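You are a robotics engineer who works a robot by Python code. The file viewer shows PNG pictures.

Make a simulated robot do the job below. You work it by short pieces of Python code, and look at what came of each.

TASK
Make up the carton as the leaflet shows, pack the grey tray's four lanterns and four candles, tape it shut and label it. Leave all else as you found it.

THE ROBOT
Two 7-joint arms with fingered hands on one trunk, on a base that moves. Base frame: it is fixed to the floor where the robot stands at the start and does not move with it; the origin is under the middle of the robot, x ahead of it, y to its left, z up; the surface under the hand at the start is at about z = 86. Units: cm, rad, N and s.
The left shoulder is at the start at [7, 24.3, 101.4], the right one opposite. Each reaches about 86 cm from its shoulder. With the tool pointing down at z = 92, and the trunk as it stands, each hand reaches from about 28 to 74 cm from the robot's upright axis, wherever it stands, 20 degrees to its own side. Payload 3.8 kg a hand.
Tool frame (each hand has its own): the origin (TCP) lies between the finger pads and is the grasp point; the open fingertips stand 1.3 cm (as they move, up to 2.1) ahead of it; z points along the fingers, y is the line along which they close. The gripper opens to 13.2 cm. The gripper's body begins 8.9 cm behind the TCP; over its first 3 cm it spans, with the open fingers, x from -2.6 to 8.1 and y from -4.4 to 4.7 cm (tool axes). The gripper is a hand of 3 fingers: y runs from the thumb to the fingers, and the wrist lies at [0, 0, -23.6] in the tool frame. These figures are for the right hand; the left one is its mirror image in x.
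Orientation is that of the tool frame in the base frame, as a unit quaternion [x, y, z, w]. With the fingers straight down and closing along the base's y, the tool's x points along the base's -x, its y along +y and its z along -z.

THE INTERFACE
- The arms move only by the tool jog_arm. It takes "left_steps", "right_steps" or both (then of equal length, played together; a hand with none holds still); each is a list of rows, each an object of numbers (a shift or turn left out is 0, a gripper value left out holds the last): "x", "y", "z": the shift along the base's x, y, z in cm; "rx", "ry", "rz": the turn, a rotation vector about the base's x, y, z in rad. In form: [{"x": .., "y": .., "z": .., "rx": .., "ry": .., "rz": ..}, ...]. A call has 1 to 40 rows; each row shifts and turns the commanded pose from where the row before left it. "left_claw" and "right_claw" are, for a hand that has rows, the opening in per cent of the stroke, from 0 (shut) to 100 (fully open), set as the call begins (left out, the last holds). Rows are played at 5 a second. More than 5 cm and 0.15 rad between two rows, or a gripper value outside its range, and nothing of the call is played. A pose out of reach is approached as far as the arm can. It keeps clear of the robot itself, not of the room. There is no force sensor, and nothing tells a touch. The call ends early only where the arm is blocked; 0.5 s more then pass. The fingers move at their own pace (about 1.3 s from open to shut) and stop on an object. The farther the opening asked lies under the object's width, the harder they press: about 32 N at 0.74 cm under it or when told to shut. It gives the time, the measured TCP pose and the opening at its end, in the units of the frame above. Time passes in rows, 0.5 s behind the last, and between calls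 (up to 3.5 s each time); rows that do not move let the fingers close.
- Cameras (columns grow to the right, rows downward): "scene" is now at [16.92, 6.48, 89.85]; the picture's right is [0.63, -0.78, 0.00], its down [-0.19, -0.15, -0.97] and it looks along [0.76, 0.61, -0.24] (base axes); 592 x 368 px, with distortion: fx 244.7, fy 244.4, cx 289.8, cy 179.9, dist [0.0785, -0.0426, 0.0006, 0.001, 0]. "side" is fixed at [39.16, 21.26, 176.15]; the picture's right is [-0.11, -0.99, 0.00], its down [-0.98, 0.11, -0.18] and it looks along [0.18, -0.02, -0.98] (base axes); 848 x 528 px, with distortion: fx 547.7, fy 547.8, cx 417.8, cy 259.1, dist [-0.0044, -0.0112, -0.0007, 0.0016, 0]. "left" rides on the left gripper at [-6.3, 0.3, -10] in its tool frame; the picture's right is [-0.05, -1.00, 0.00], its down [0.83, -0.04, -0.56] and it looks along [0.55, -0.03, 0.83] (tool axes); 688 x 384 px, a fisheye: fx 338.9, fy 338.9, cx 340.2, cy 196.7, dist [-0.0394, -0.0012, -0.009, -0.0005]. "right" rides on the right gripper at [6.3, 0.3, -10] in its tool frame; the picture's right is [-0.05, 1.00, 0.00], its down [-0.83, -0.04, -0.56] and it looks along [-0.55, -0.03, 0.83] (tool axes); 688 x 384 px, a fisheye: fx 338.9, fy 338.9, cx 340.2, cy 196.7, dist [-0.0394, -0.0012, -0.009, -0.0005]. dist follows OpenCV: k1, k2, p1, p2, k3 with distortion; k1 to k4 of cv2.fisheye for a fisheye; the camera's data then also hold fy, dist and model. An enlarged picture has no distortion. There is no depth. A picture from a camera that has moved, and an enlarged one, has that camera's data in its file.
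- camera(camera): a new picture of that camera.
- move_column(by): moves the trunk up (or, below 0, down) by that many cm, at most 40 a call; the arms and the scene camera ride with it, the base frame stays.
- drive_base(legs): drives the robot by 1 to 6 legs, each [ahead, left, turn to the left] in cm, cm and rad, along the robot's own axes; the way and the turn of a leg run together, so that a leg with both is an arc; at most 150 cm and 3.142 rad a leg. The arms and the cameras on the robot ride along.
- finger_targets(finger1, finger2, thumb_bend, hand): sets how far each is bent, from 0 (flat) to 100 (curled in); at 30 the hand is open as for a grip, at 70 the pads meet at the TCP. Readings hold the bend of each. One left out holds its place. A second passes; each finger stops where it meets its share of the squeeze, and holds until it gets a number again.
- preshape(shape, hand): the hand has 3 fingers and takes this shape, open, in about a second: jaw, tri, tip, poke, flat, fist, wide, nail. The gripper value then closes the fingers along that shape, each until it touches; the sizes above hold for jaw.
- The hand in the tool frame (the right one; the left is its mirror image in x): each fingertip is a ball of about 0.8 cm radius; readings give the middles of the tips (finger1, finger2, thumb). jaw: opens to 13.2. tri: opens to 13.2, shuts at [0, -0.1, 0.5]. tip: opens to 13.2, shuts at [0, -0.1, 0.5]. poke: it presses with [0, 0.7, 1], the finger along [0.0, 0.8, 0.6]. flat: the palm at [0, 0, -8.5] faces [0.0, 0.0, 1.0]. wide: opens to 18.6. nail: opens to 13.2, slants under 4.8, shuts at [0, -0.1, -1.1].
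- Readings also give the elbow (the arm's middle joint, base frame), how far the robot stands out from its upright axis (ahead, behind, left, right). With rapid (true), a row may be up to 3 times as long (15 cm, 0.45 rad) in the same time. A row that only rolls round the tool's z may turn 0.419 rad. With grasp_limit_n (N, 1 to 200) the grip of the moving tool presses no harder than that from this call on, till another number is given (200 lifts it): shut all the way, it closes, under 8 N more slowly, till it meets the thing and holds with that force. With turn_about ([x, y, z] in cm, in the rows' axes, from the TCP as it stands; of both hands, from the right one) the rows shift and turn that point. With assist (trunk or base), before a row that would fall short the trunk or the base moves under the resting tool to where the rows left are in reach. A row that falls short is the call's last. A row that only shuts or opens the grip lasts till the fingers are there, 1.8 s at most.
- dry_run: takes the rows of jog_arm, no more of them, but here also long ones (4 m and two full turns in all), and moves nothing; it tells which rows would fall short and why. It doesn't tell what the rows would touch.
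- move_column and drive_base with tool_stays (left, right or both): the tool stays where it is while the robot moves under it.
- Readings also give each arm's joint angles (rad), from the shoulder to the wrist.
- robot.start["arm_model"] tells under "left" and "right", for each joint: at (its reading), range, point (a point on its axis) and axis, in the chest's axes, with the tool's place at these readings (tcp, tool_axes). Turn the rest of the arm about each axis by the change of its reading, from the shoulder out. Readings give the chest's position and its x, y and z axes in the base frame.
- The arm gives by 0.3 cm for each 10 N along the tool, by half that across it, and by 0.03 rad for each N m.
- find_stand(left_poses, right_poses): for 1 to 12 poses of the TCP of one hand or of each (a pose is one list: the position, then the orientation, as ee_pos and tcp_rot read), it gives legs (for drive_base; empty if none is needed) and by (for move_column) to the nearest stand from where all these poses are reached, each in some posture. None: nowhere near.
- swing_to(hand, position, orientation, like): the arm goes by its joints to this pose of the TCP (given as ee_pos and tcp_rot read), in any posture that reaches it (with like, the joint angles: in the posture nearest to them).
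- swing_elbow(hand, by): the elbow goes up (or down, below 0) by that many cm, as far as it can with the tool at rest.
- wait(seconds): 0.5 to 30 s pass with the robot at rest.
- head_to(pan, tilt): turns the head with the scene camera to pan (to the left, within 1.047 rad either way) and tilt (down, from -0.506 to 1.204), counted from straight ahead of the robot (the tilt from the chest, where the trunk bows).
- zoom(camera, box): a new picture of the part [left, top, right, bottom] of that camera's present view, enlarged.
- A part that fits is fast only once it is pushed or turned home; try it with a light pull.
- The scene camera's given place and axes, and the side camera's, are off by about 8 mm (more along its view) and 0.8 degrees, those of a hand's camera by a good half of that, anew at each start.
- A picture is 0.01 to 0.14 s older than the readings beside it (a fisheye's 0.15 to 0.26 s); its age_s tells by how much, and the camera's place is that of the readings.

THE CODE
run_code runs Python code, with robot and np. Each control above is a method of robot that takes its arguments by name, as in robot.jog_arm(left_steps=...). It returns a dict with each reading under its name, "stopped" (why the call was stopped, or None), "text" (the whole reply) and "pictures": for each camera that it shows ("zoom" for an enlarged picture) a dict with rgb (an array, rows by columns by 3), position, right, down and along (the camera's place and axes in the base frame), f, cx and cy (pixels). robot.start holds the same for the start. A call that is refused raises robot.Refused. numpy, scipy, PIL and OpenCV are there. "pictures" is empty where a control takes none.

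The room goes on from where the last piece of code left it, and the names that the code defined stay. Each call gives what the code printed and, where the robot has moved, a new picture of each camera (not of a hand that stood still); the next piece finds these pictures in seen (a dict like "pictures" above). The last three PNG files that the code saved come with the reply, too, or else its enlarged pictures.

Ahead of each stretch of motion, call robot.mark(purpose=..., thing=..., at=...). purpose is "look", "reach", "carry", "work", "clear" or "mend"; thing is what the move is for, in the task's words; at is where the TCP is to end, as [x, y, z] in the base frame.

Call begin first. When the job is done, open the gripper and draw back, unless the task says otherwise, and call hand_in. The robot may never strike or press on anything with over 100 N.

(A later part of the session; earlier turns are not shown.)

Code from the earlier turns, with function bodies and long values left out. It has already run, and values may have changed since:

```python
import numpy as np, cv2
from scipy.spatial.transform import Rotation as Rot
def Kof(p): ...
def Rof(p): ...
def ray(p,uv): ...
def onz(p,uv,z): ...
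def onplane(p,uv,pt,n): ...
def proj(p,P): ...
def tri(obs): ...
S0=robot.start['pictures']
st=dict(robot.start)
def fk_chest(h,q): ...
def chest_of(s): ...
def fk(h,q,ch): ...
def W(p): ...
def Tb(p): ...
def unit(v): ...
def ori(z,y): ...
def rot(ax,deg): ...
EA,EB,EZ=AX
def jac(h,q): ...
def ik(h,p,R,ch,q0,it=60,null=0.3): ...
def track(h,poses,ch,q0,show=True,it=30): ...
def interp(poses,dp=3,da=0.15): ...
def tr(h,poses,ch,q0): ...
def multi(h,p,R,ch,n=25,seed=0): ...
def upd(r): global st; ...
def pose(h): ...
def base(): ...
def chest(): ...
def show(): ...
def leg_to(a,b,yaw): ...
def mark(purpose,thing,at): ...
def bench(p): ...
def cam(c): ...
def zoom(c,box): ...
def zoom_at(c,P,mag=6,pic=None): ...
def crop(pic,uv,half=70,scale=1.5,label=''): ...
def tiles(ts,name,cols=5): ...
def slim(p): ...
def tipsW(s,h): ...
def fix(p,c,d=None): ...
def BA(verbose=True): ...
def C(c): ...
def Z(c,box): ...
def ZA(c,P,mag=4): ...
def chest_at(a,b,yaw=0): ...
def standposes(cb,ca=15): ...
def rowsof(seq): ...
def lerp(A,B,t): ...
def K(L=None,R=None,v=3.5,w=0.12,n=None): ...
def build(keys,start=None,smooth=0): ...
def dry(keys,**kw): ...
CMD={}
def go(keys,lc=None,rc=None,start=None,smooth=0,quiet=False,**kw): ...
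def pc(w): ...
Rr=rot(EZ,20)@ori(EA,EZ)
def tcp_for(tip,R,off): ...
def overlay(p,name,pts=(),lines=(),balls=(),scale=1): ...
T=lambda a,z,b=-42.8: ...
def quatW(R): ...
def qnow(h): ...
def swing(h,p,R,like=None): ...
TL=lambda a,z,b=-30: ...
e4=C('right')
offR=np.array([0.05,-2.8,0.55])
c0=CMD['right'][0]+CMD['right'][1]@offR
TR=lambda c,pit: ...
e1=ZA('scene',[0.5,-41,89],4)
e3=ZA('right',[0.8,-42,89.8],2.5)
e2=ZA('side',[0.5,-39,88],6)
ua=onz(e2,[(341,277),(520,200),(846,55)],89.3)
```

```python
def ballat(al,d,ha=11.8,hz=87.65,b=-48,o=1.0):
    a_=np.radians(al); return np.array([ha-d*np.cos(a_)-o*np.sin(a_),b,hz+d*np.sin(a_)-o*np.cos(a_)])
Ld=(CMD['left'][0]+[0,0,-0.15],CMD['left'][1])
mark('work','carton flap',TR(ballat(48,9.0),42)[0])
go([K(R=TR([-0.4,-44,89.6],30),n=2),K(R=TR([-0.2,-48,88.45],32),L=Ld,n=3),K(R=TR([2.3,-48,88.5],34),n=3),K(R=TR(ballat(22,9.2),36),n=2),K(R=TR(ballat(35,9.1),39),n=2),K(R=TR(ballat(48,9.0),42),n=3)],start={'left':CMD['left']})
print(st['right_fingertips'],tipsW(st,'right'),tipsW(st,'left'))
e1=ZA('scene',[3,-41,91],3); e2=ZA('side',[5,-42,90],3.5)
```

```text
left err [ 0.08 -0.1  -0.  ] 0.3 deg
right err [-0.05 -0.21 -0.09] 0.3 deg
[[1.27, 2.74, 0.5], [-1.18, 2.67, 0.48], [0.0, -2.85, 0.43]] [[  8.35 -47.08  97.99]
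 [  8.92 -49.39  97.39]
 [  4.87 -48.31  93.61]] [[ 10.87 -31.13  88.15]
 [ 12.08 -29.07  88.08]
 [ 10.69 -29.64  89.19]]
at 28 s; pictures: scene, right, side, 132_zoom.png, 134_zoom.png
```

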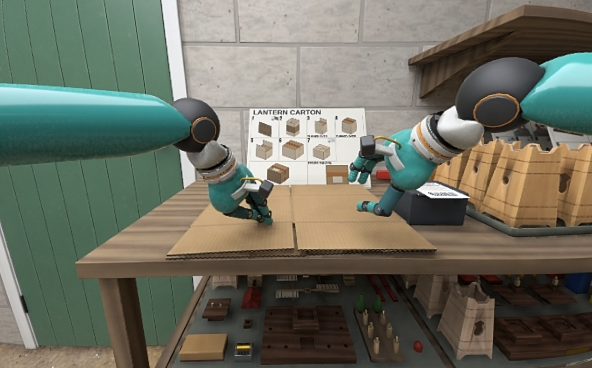

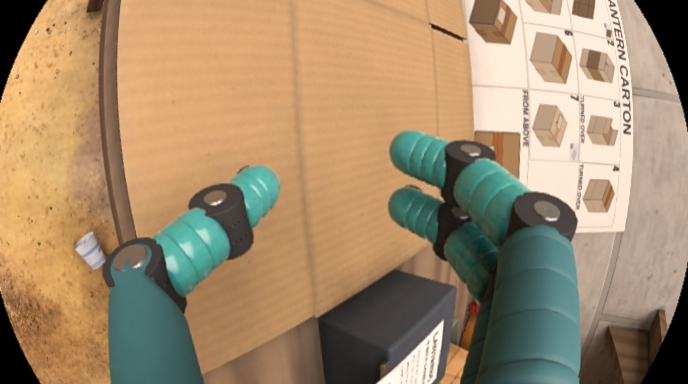

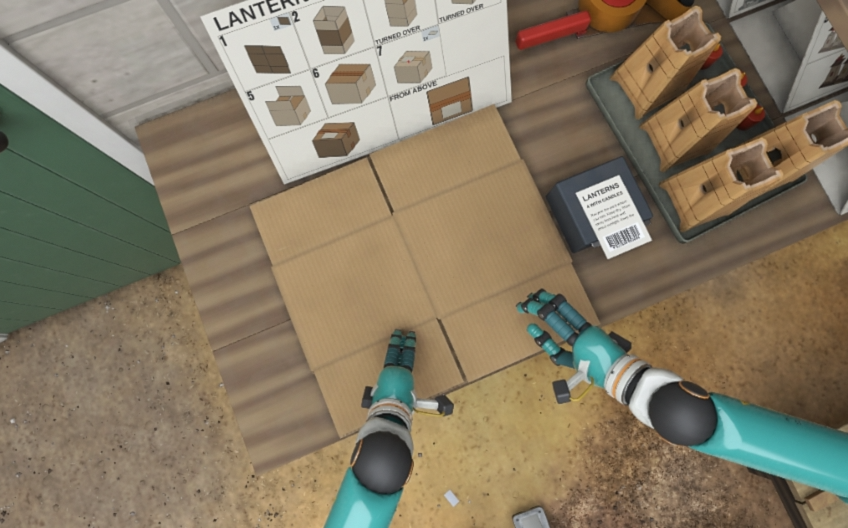

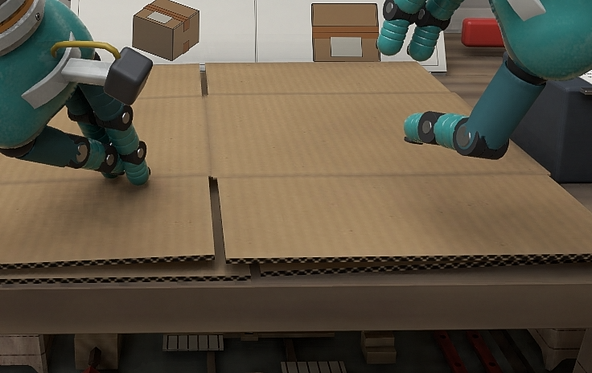

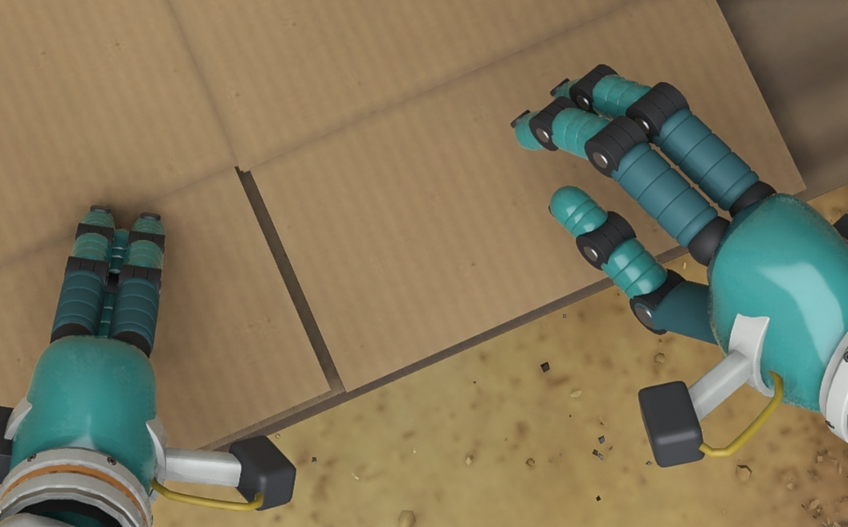

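```python
Ld=CMD['left']
mark('mend','carton',Ld[0]+[-8.2,0,0])
go([K(L=Ld[0]+[-1,0,0],R=TR([0,-48,94],36),n=2),K(L=Ld[0]+[-8.2,0,0],R=TR([-11,-45,91.5],12),n=6),K(R=TR([-10.5,-41.5,87.2],0),n=3)],start={'left':CMD['left']})
print(st['right_fingertips'],tipsW(st,'right'),tipsW(st,'left'))
e1=ZA('scene',[-7,-40,87],4); e2=ZA('side',[-7,-40,87],6); e3=ZA('right',[-7.5,-41,87.2],3)
```

```text
left err [ 0.07 -0.24  0.06] 0.3 deg
right err [ 0.09  0.17 -0.33] 0.2 deg
[[1.27, 2.74, 0.5], [-1.18, 2.67, 0.48], [0.0, -2.85, 0.43]] [[-10.87 -40.19  92.41]
 [-10.06 -42.5   92.34]
 [-10.51 -41.43  86.82]] [[  2.66 -31.26  88.21]
 [  3.87 -29.2   88.14]
 [  2.48 -29.78  89.25]]
at 31 s; pictures: scene, right, left, side, 138_zoom.png, 140_zoom.png, 142_zoom.png
```

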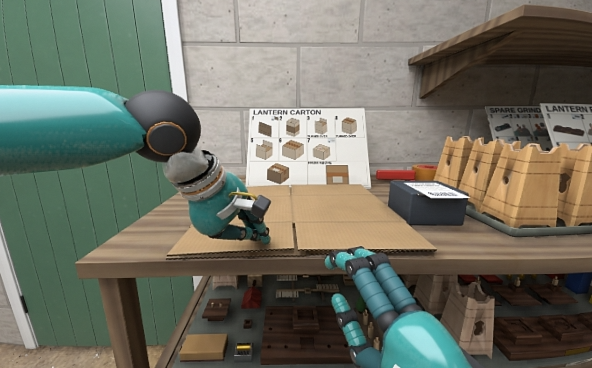

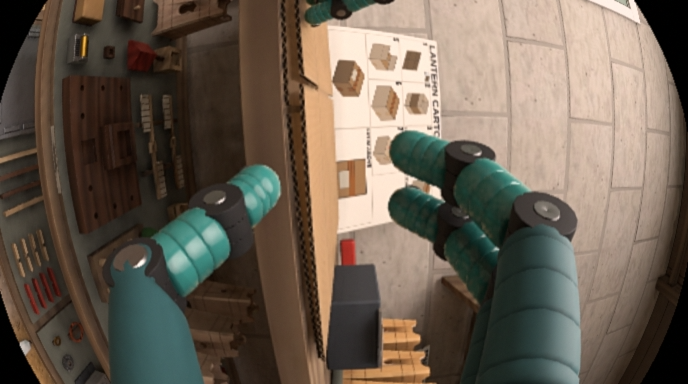

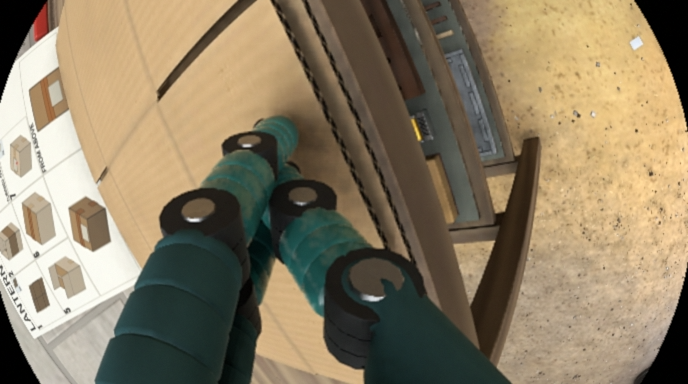

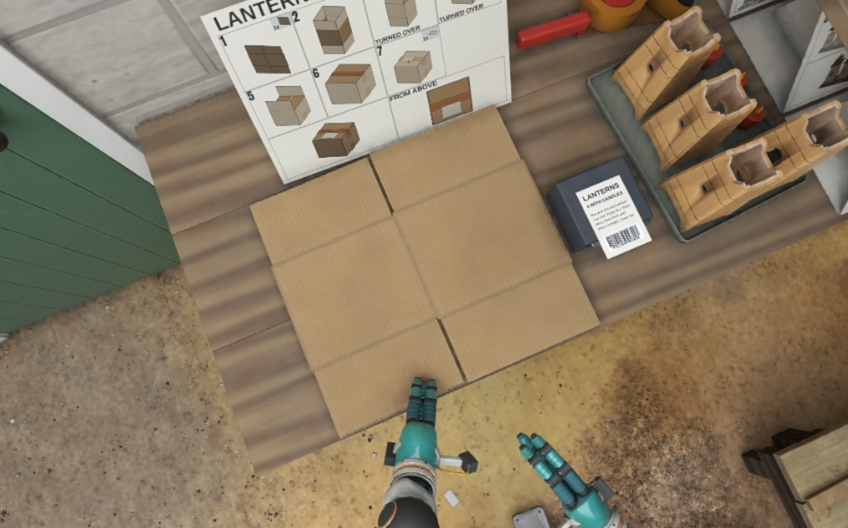

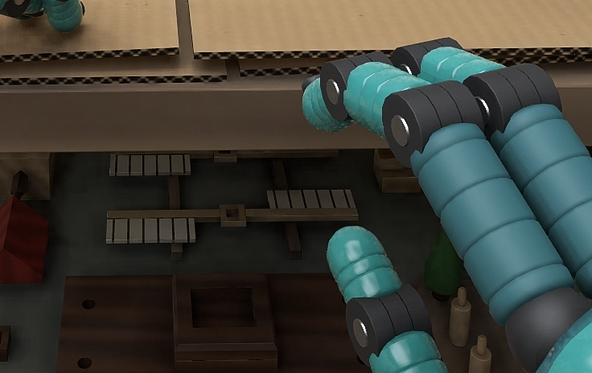

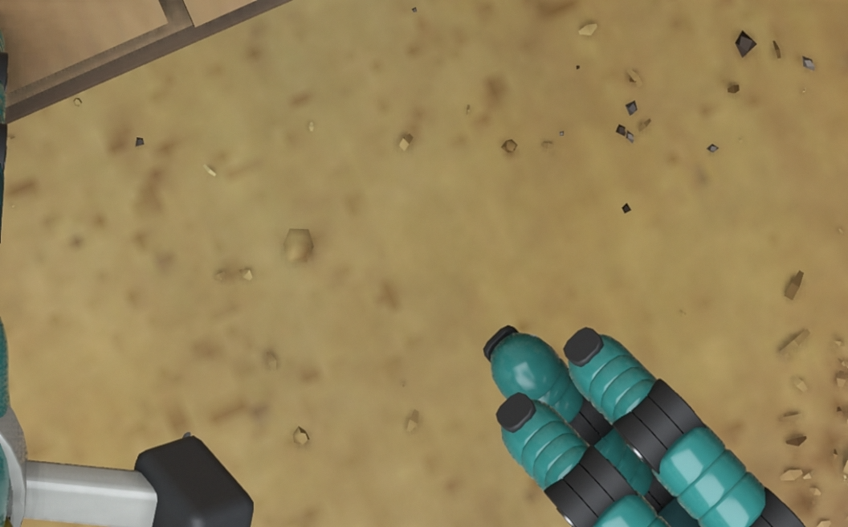

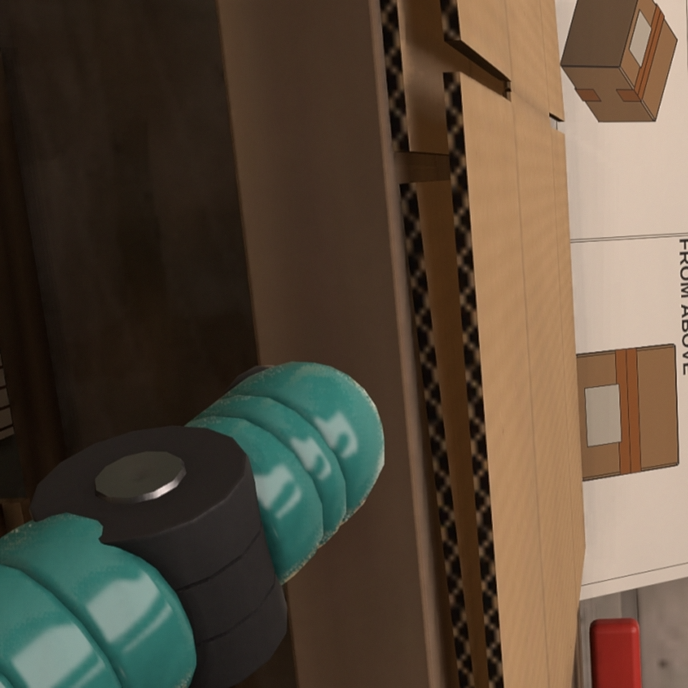

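```python
mark('mend','carton flap',TR([-0.2,-45,86.75],-10)[0])
go([K(L=TL(4,89.3),R=TR([-7,-43,86.9],-3),n=2),K(L=TL(11.5,89.3),R=TR([-1.5,-45,86.75],-10),n=3),K(L=TL(11.5,88.35),R=TR([-0.2,-45,86.75],-10),n=3)])
print(st['right_fingertips'],tipsW(st,'right'),tipsW(st,'left'))
e1=ZA('scene',[0.5,-44,87],6); e2=ZA('side',[0.5,-44,87],6); e3=ZA('right',[0.6,-45,87.0],4.5)
print(pose('right')[0]+pose('right')[1]@offR)
```

```text
left err [-0.08  0.3  -0.04] 0.3 deg
right err [ 0.12 -0.1   0.48] 0.2 deg
[[1.27, 2.74, 0.5], [-1.18, 2.67, 0.48], [0.0, -2.85, 0.43]] [[ -1.51 -43.97  92.6 ]
 [ -0.69 -46.28  92.68]
 [ -0.16 -45.18  87.17]] [[ 10.82 -30.72  88.34]
 [ 12.02 -28.65  88.27]
 [ 10.64 -29.24  89.38]]
[ -0.08 -45.09  87.23]
at 33 s; pictures: scene, right, left, side, 146_zoom.png, 148_zoom.png, 150_zoom.png
```

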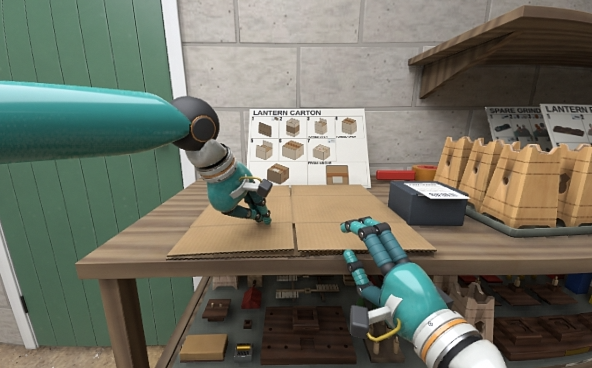

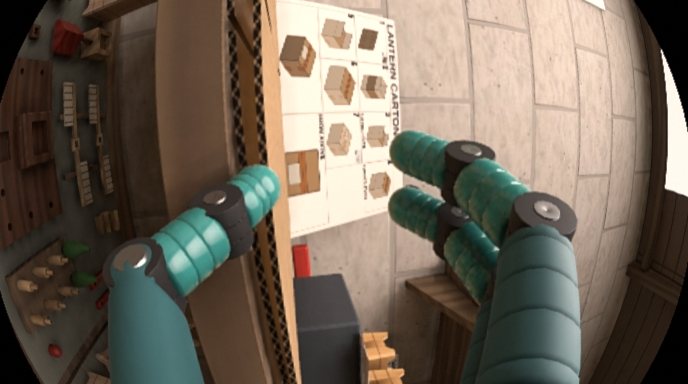

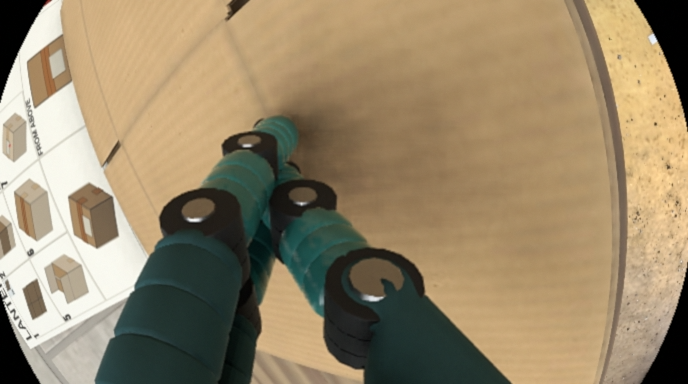

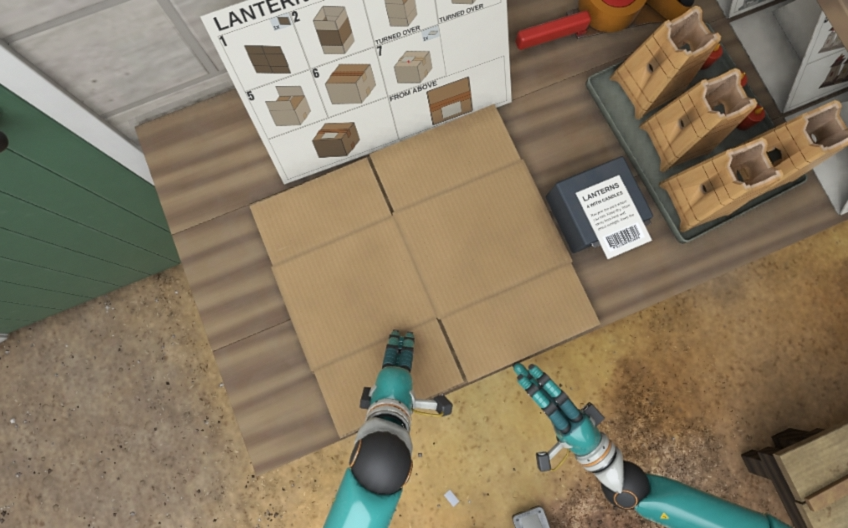

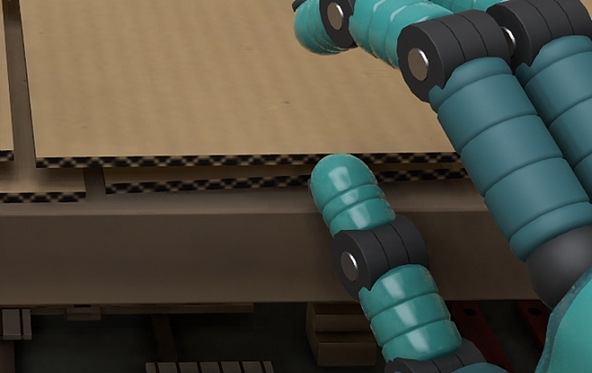

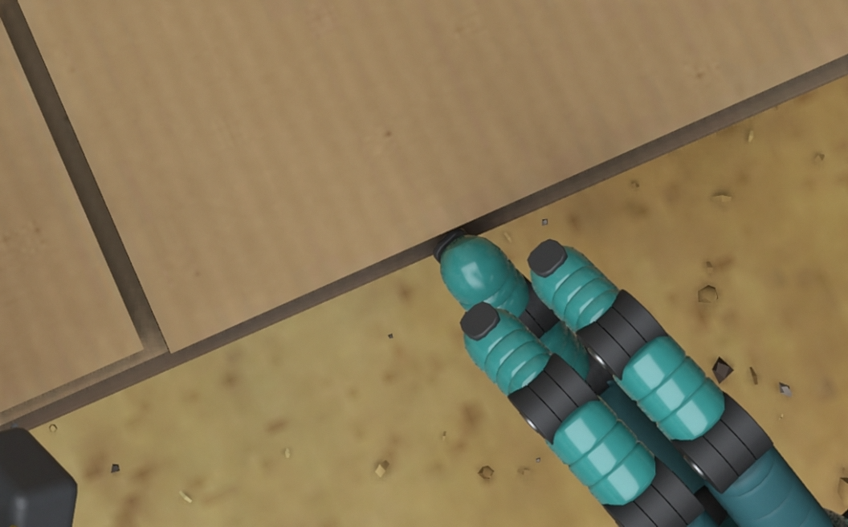

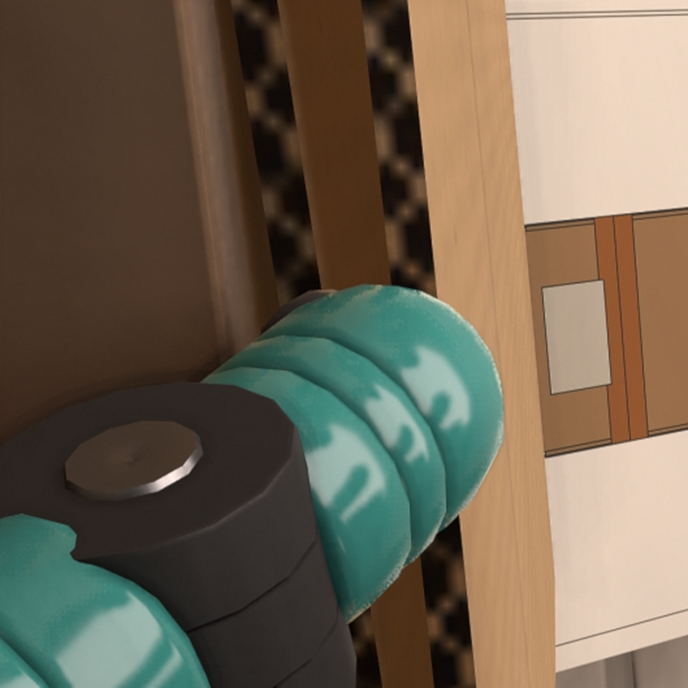

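```python
print(onz(e2,[(170,353),(440,237),(846,55)],87.7), 'bench edge',onz(e2,[(170,372),(846,74)],86.2))
print('upper top/bot',onplane(e3,[(436,290),(388,280)],[1.15,0,0],EA),'lower top/bot',onplane(e3,[(318,285),(277,310)],[1.55,0,0],EA))
bc=tri([(e2,(472,267)),(e3,(388,398)),(e1,(339,182))]); print('ball',bc, pose('right')[1].T@(bc[0]-pose('right')[0]))
nl=tri([(e2,(437,250)),(e3,(325,292))]); print('nail corner',nl,pose('right')[1].T@(nl[0]-pose('right')[0]))
```

```text
[[  0.95 -36.71  87.7 ]
 [  1.01 -44.57  87.7 ]
 [  1.3  -56.67  87.7 ]] bench edge [[  0.38 -36.62  86.2 ]
 [  0.72 -56.9   86.2 ]]
upper top/bot [[  1.15 -44.63  87.49]
 [  1.15 -44.53  87.14]] lower top/bot [[  1.55 -44.58  86.56]
 [  1.55 -44.76  86.23]]
ball (array([  0.01, -45.13,  87.29]), [0.07, 0.17, 0.18]) [-0.02 -2.76  0.63]
nail corner (array([  0.66, -44.52,  86.72]), [0.01, 0.01]) [ 0.37 -3.44  1.34]
at 33 s; pictures: none, as the robot has not moved
```

```python
MNT={}
for h in('left','right'):
    p=np.array(robot.start[h+'_ee_pos']);R=Rot.from_quat(robot.start[h+'_tcp_rot']).as_matrix(); c=S0[h]
    MNT[h]=(R.T@(np.array(c['position'])-p),R.T@Rof(c))
def refresh():
    for h in('left','right'):
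        c=robot.camera(camera=h)['pictures'][h]; R=Rof(c)@MNT[h][1].T; p=np.array(c['position'])-R@MNT[h][0]
        d=Tb(p)-pose(h)[0]
        if np.abs(d).max()>0.12: print('settled',h,d)
        st[h+'_ee_pos']=list(p); st[h+'_tcp_rot']=list(Rot.from_matrix(R).as_quat())
refresh(); print(MNT['right'][0], pose('right')[0]+pose('right')[1]@offR)
b_=-45.1
mark('work','carton flap',TR([1.2,b_,89.5],-10)[0])
go([K(R=TR([-0.05,b_,86.68],-10),n=2),K(R=TR([0.47,b_,86.68],-10),n=3),K(R=TR([0.5,b_,87.0],-10),n=1),K(R=TR([0.62,b_,87.7],-10),n=2),K(R=TR([0.85,b_,88.6],-10),n=2),K(R=TR([1.2,b_,89.5],-10),n=2)])
print(st['right_fingertips'],pose('right')[0]+pose('right')[1]@offR)
e1=ZA('scene',[0.5,-41,88],4); e2=ZA('side',[0.5,-44,87],6); e3=ZA('right',[1.2,-45,89.3],3)
```

```text
settled left [-0.22 -0.09 -0.1 ]
[  6.17   0.25 -10.1 ] [ -0.12 -45.    87.31]
right err [-0.16 -0.07 -0.18] 0.0 deg
[[1.27, 2.74, 0.5], [-1.18, 2.67, 0.48], [0.01, -3.08, 0.38]] [  1.04 -45.17  89.32]
at 36 s; pictures: scene, right, side, 156_zoom.png, 158_zoom.png, 160_zoom.png
```

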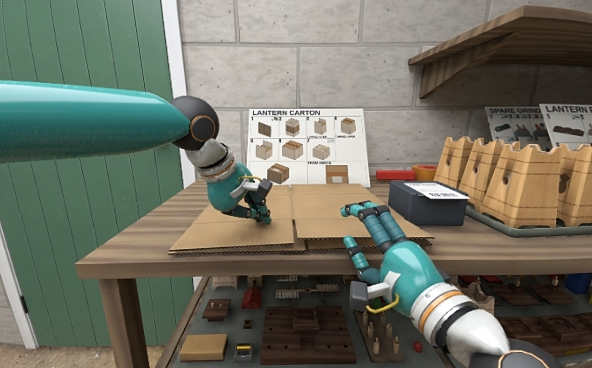

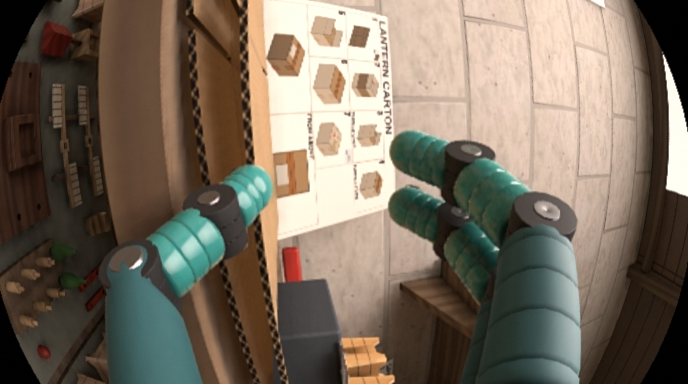

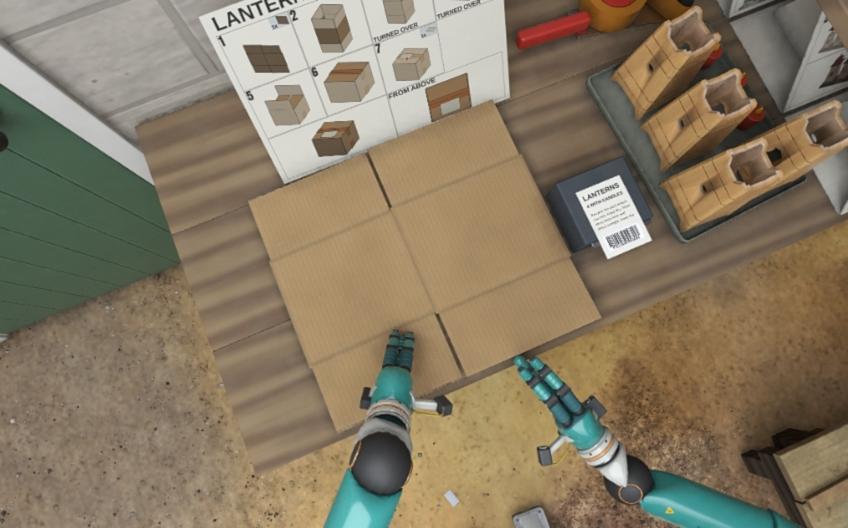

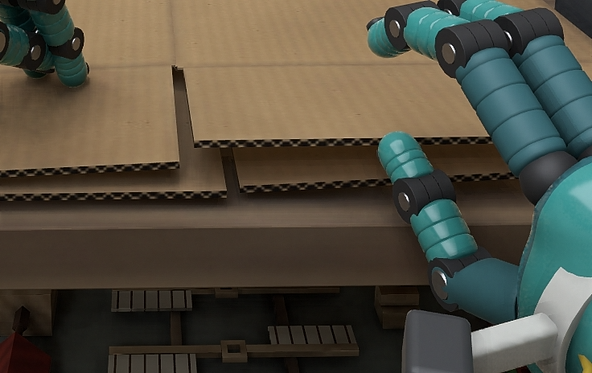

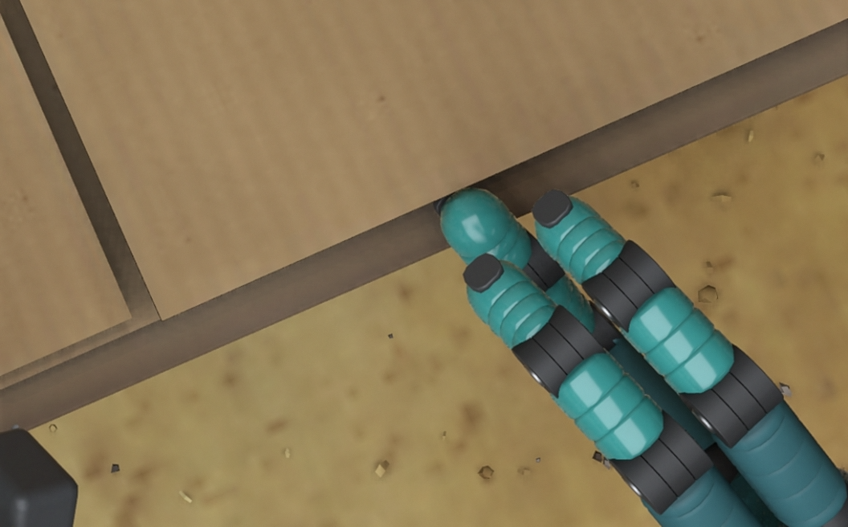

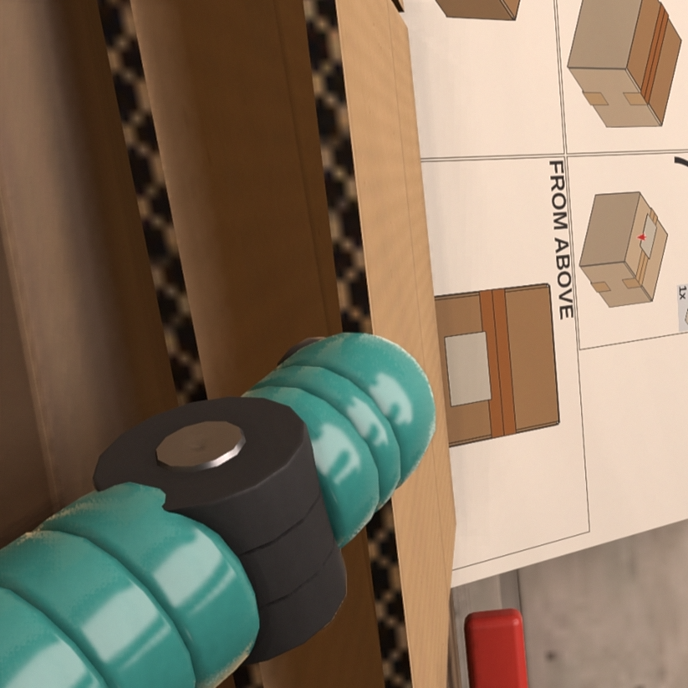

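```python
refresh(); print(onz(e2,[(161,320),(440,200),(846,18)],89.5))
pl=pose('left')[0]; c=pose('right')[0]+pose('right')[1]@offR; print(c,tipsW(st,'left'))
mark('work','carton flap',TR([3.0,b_,92.3],-5)[0])
go([K(L=pl+[-0.15,0,-0.7],R=TR(c+[0.1,0,0],-10),n=2),K(L=pl+[-0.35,0,-1.35],R=TR(c+[0.2,0,0],-10),n=2),
    K(R=TR([1.7,b_,90.5],-10),n=3),K(R=TR([2.3,b_,91.5],-10),n=2),K(R=TR([3.0,b_,92.35],-10),n=2)])
print(st['right_fingertips'],pose('right')[0]+pose('right')[1]@offR, st['left_fingertips'],tipsW(st,'left'))
e1=ZA('scene',[3,-41,90],3.5); e2=ZA('side',[2.5,-44,90],6); e3=ZA('right',[3.5,-45,92.3],3)
```

```text
settled left [-0.18 -0.1   0.01]
settled right [ 0.17 -0.13  0.1 ]
[[  1.94 -36.69  89.5 ]
 [  2.02 -44.66  89.5 ]
 [  2.3  -56.55  89.5 ]]
[  1.21 -45.3   89.42] [[ 10.65 -30.82  88.44]
 [ 11.85 -28.75  88.39]
 [ 10.47 -29.35  89.49]]
left err [ 0.62 -0.04  0.8 ] 1.4 deg
right err [-0.27  0.02 -0.35] 0.2 deg
[[1.27, 2.74, 0.5], [-1.18, 2.67, 0.48], [0.0, -2.59, 0.28]] [  2.72 -45.08  92.  ] [[-1.26, 2.27, 1.6], [1.2, 2.36, 1.62], [0.0, 2.2, 0.2]] [[ 10.85 -30.88  87.88]
 [ 12.13 -28.78  87.91]
 [ 10.73 -29.37  88.99]]
at 39 s; pictures: scene, right, left, side, 166_zoom.png, 168_zoom.png, 170_zoom.png
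```

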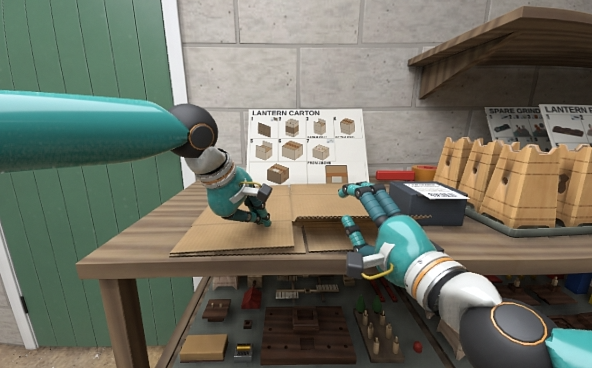

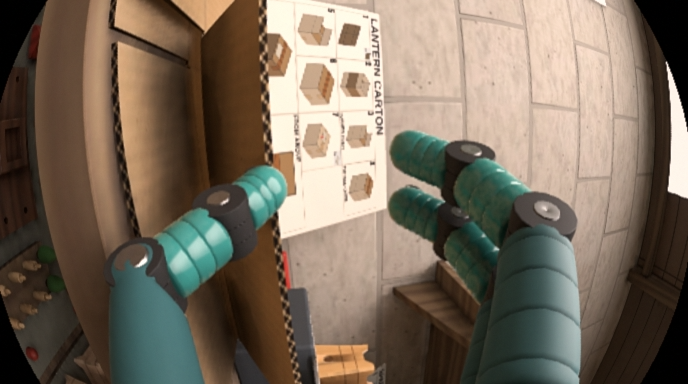

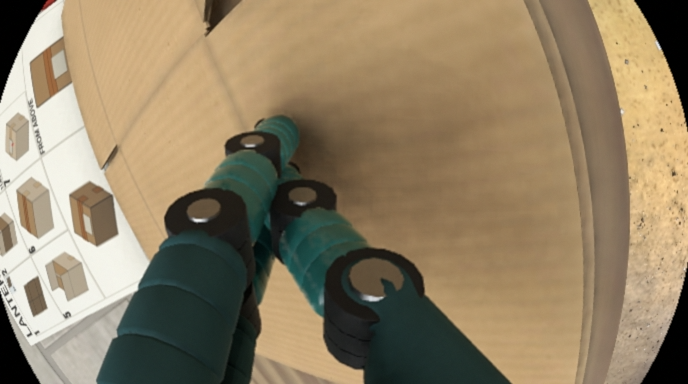

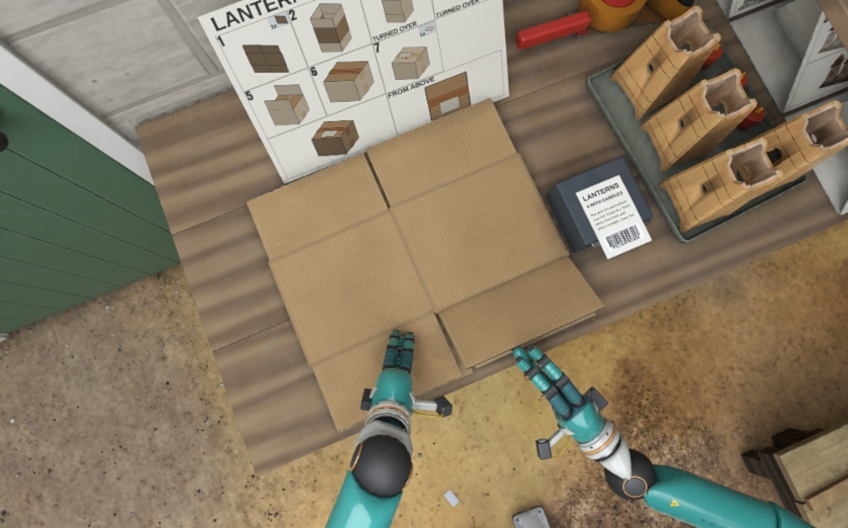

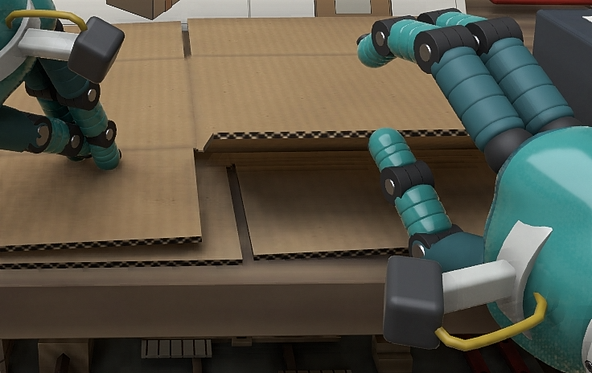

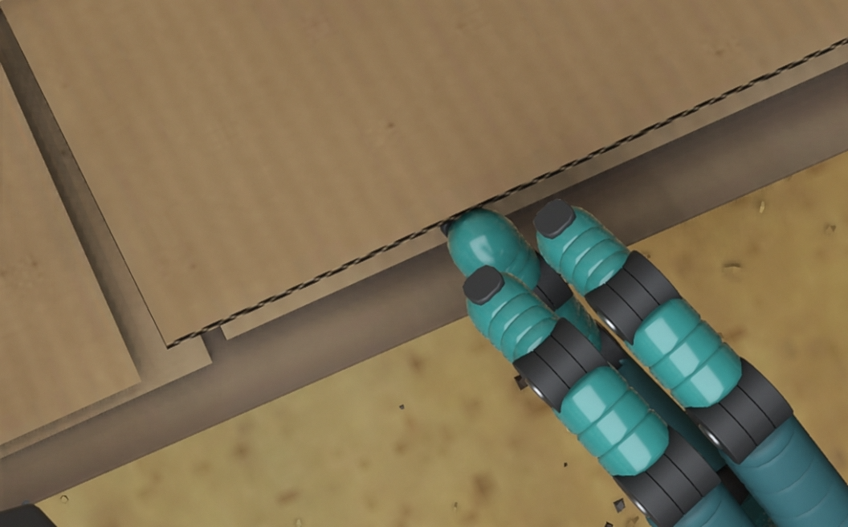

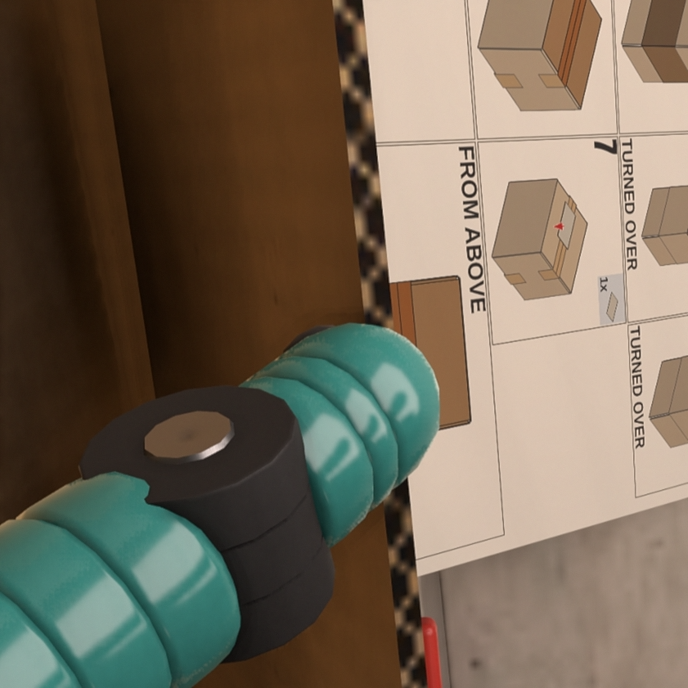

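```python
mark('work','carton flap',TR([7.0,b_,95.6],-10)[0])
go([K(R=TR([3.5,b_,93.2],-10),n=2),K(R=TR([4.1,b_,93.95],-10),n=2),K(R=TR([5.4,b_,95.0],-10),n=3),K(R=TR([6.9,b_,95.7],-10),n=3)],start={'right':CMD['right']})
print(st['right_fingertips'],pose('right')[0]+pose('right')[1]@offR, st['left_fingertips'],tipsW(st,'left'))
e1=ZA('scene',[5,-41,92],3); e2=ZA('side',[6,-44,94],6); e3=ZA('right',[7.5,-45,95.7],2.5)
```

```text
right err [-0.12  0.06 -0.25] 0.5 deg
[[1.27, 2.74, 0.5], [-1.18, 2.67, 0.48], [-0.05, -2.82, 0.44]] [  6.77 -45.03  95.44] [[-1.26, 1.86, 1.64], [1.2, 2.29, 1.61], [-0.03, 2.13, 0.21]] [[ 10.59 -30.75  87.62]
 [ 12.1  -28.78  87.88]
 [ 10.69 -29.39  88.95]]
at 41 s; pictures: scene, right, side, 174_zoom.png, 176_zoom.png, 178_zoom.png
```

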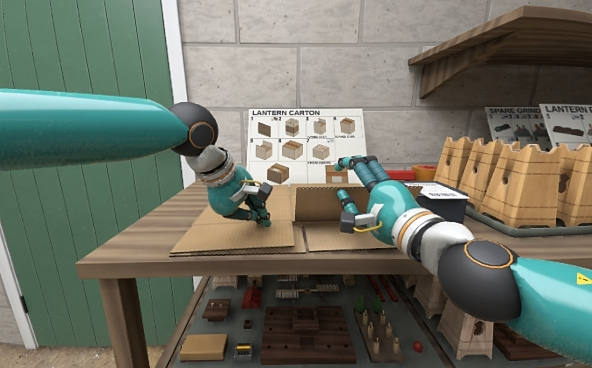

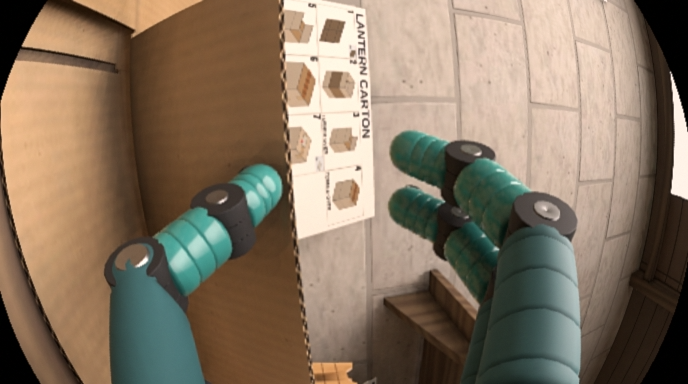

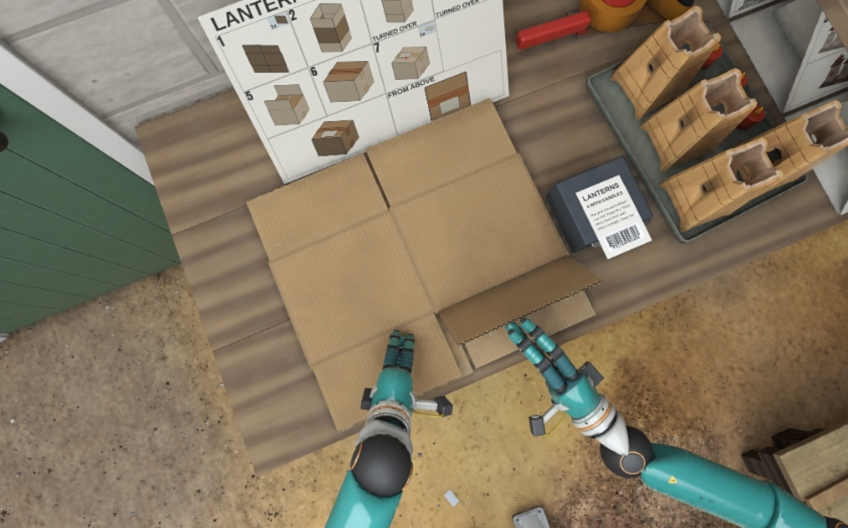

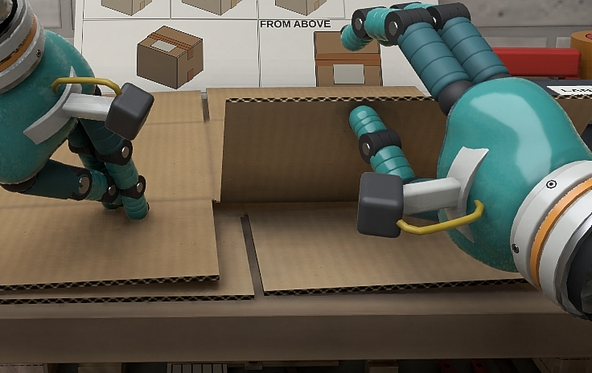

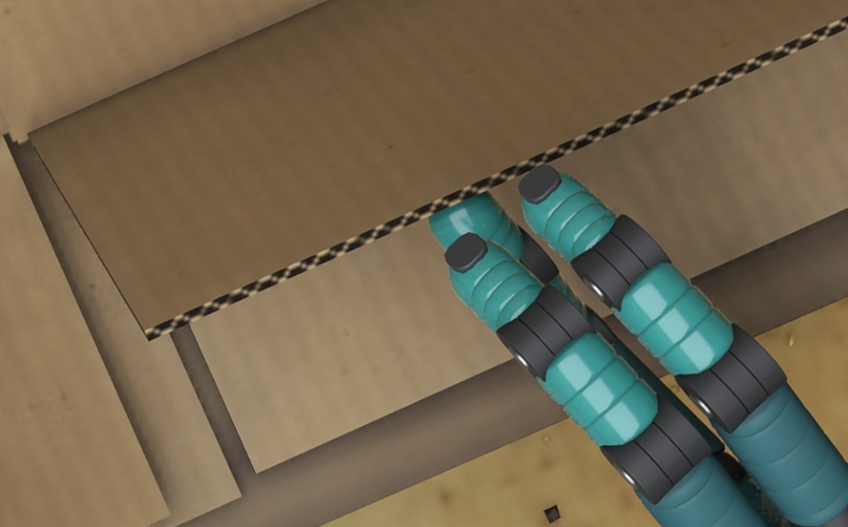

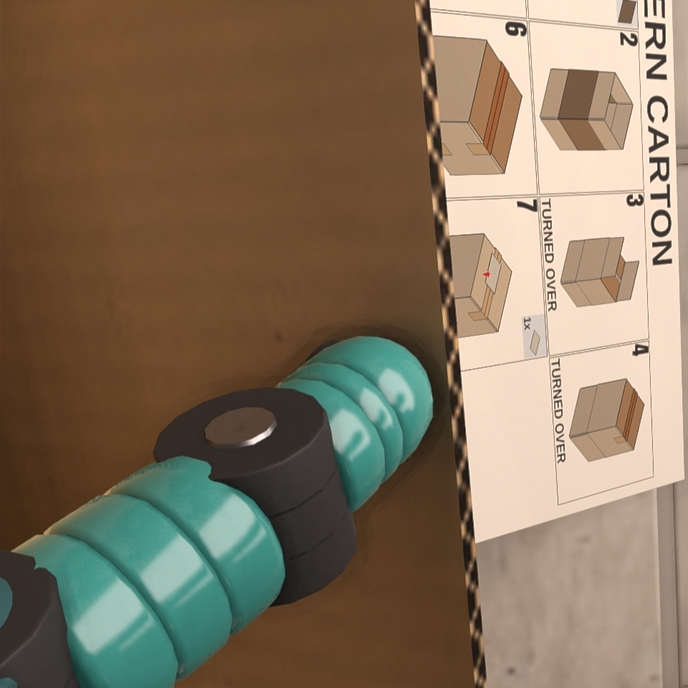

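```python
HA,HZ=12.75,87.3
mark('reach','carton flap',TR(ballat(44,5.6,HA,HZ,-46),44)[0])
go([K(R=TR(ballat(57,8.2,HA,HZ,-45.2),0),n=2),K(R=TR(ballat(52,7.0,HA,HZ,-45.6),18),n=3),K(R=TR(ballat(44,5.6,HA,HZ,-46),44),n=4)],smooth=1)
print(st['right_fingertips'],pose('right')[0]+pose('right')[1]@offR)
e1=ZA('scene',[5,-41,92],3); e2=ZA('side',[6,-44,94],4)
```

```text
right err [-0.11  0.06  0.02] 0.4 deg
[[1.27, 2.74, 0.5], [-1.18, 2.67, 0.48], [0.05, -3.0, 0.44]] [  7.94 -45.94  90.48]
at 43 s; pictures: scene, right, side, 182_zoom.png, 184_zoom.png
```

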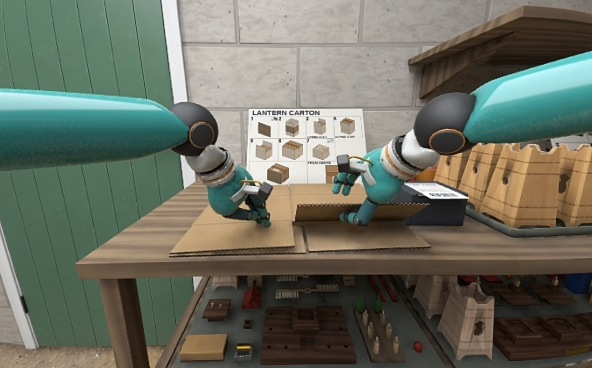

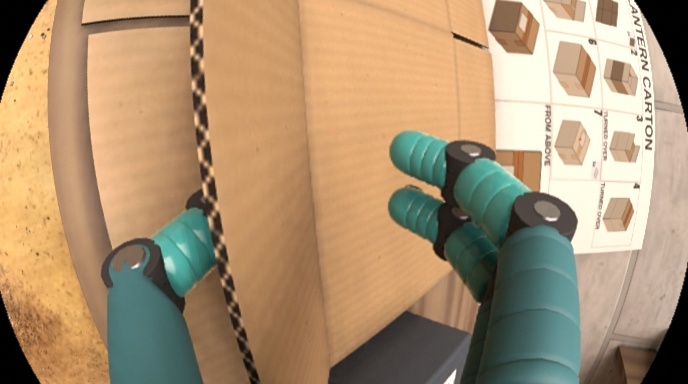

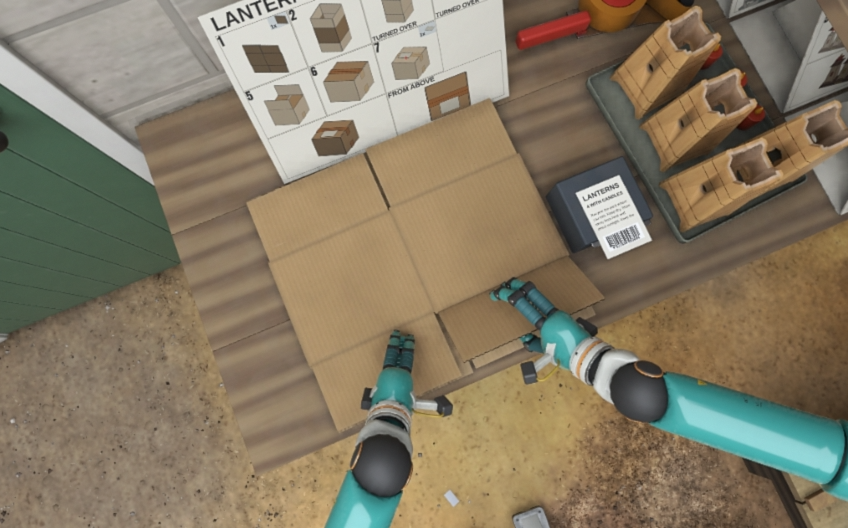

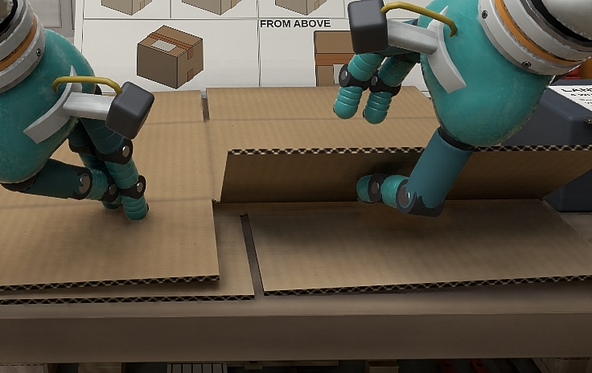

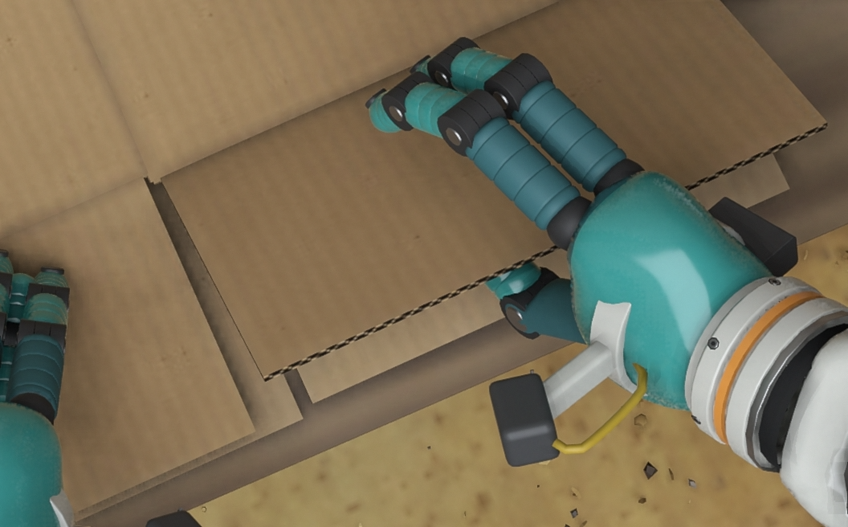

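```python
refresh(); p,R=pose('right'); pg=p-R[:,1]*1.9
mark('reach','carton flap',pg)
go([K(R=pg,n=2),K(R=pg,n=2)],rc=0)
print(st['right_fingertips'],st['right_width'])
pl=pose('left')[0]
mark('carry','carton',pg+[-9,0,0])
go([K(L=pl+[-0.5,0.5,3],n=2),K(L=pl+[-12,8,8],R=pose('right')[0]+[-9,0,0],n=8)],smooth=1)
show()
e1=ZA('scene',[-3,-40,90],2.5)
```

```text
settled left [-0.23 -0.05 -0.  ]
settled right [0.19 0.02 0.18]
right err [ 0.1  -0.13 -0.12] 0.1 deg
[[1.12, 0.3, 0.44], [-1.21, 0.22, 0.4], [-0.01, -2.27, 0.27]] 1.24
left err [-0.47  0.14 -1.04] 1.6 deg
right err [ 0.03  0.22 -0.03] 0.4 deg
left [ -3.43 -20.42  95.01] z [ 0.47 -0.27 -0.84] y [ 0.73 -0.42  0.54] w 0.0 q [ 1.16  0.99 -0.95  1.87  1.08 -1.18  0.59] elb [-31.44  10.29 112.47]
right [ -0.49 -46.07  91.5 ] z [ 0.68  0.33 -0.65] y [ 0.69 -0.    0.72] w 0.91 q [ 1.26  1.04 -1.36  1.89  0.59 -0.74  1.42] elb [-31.08 -78.68 114.84]
base [-58.1  -34.37   0.23] trunk [-48.1, 0.1] t 48.0
at 48 s; pictures: scene, right, left, side, 191_zoom.png
```

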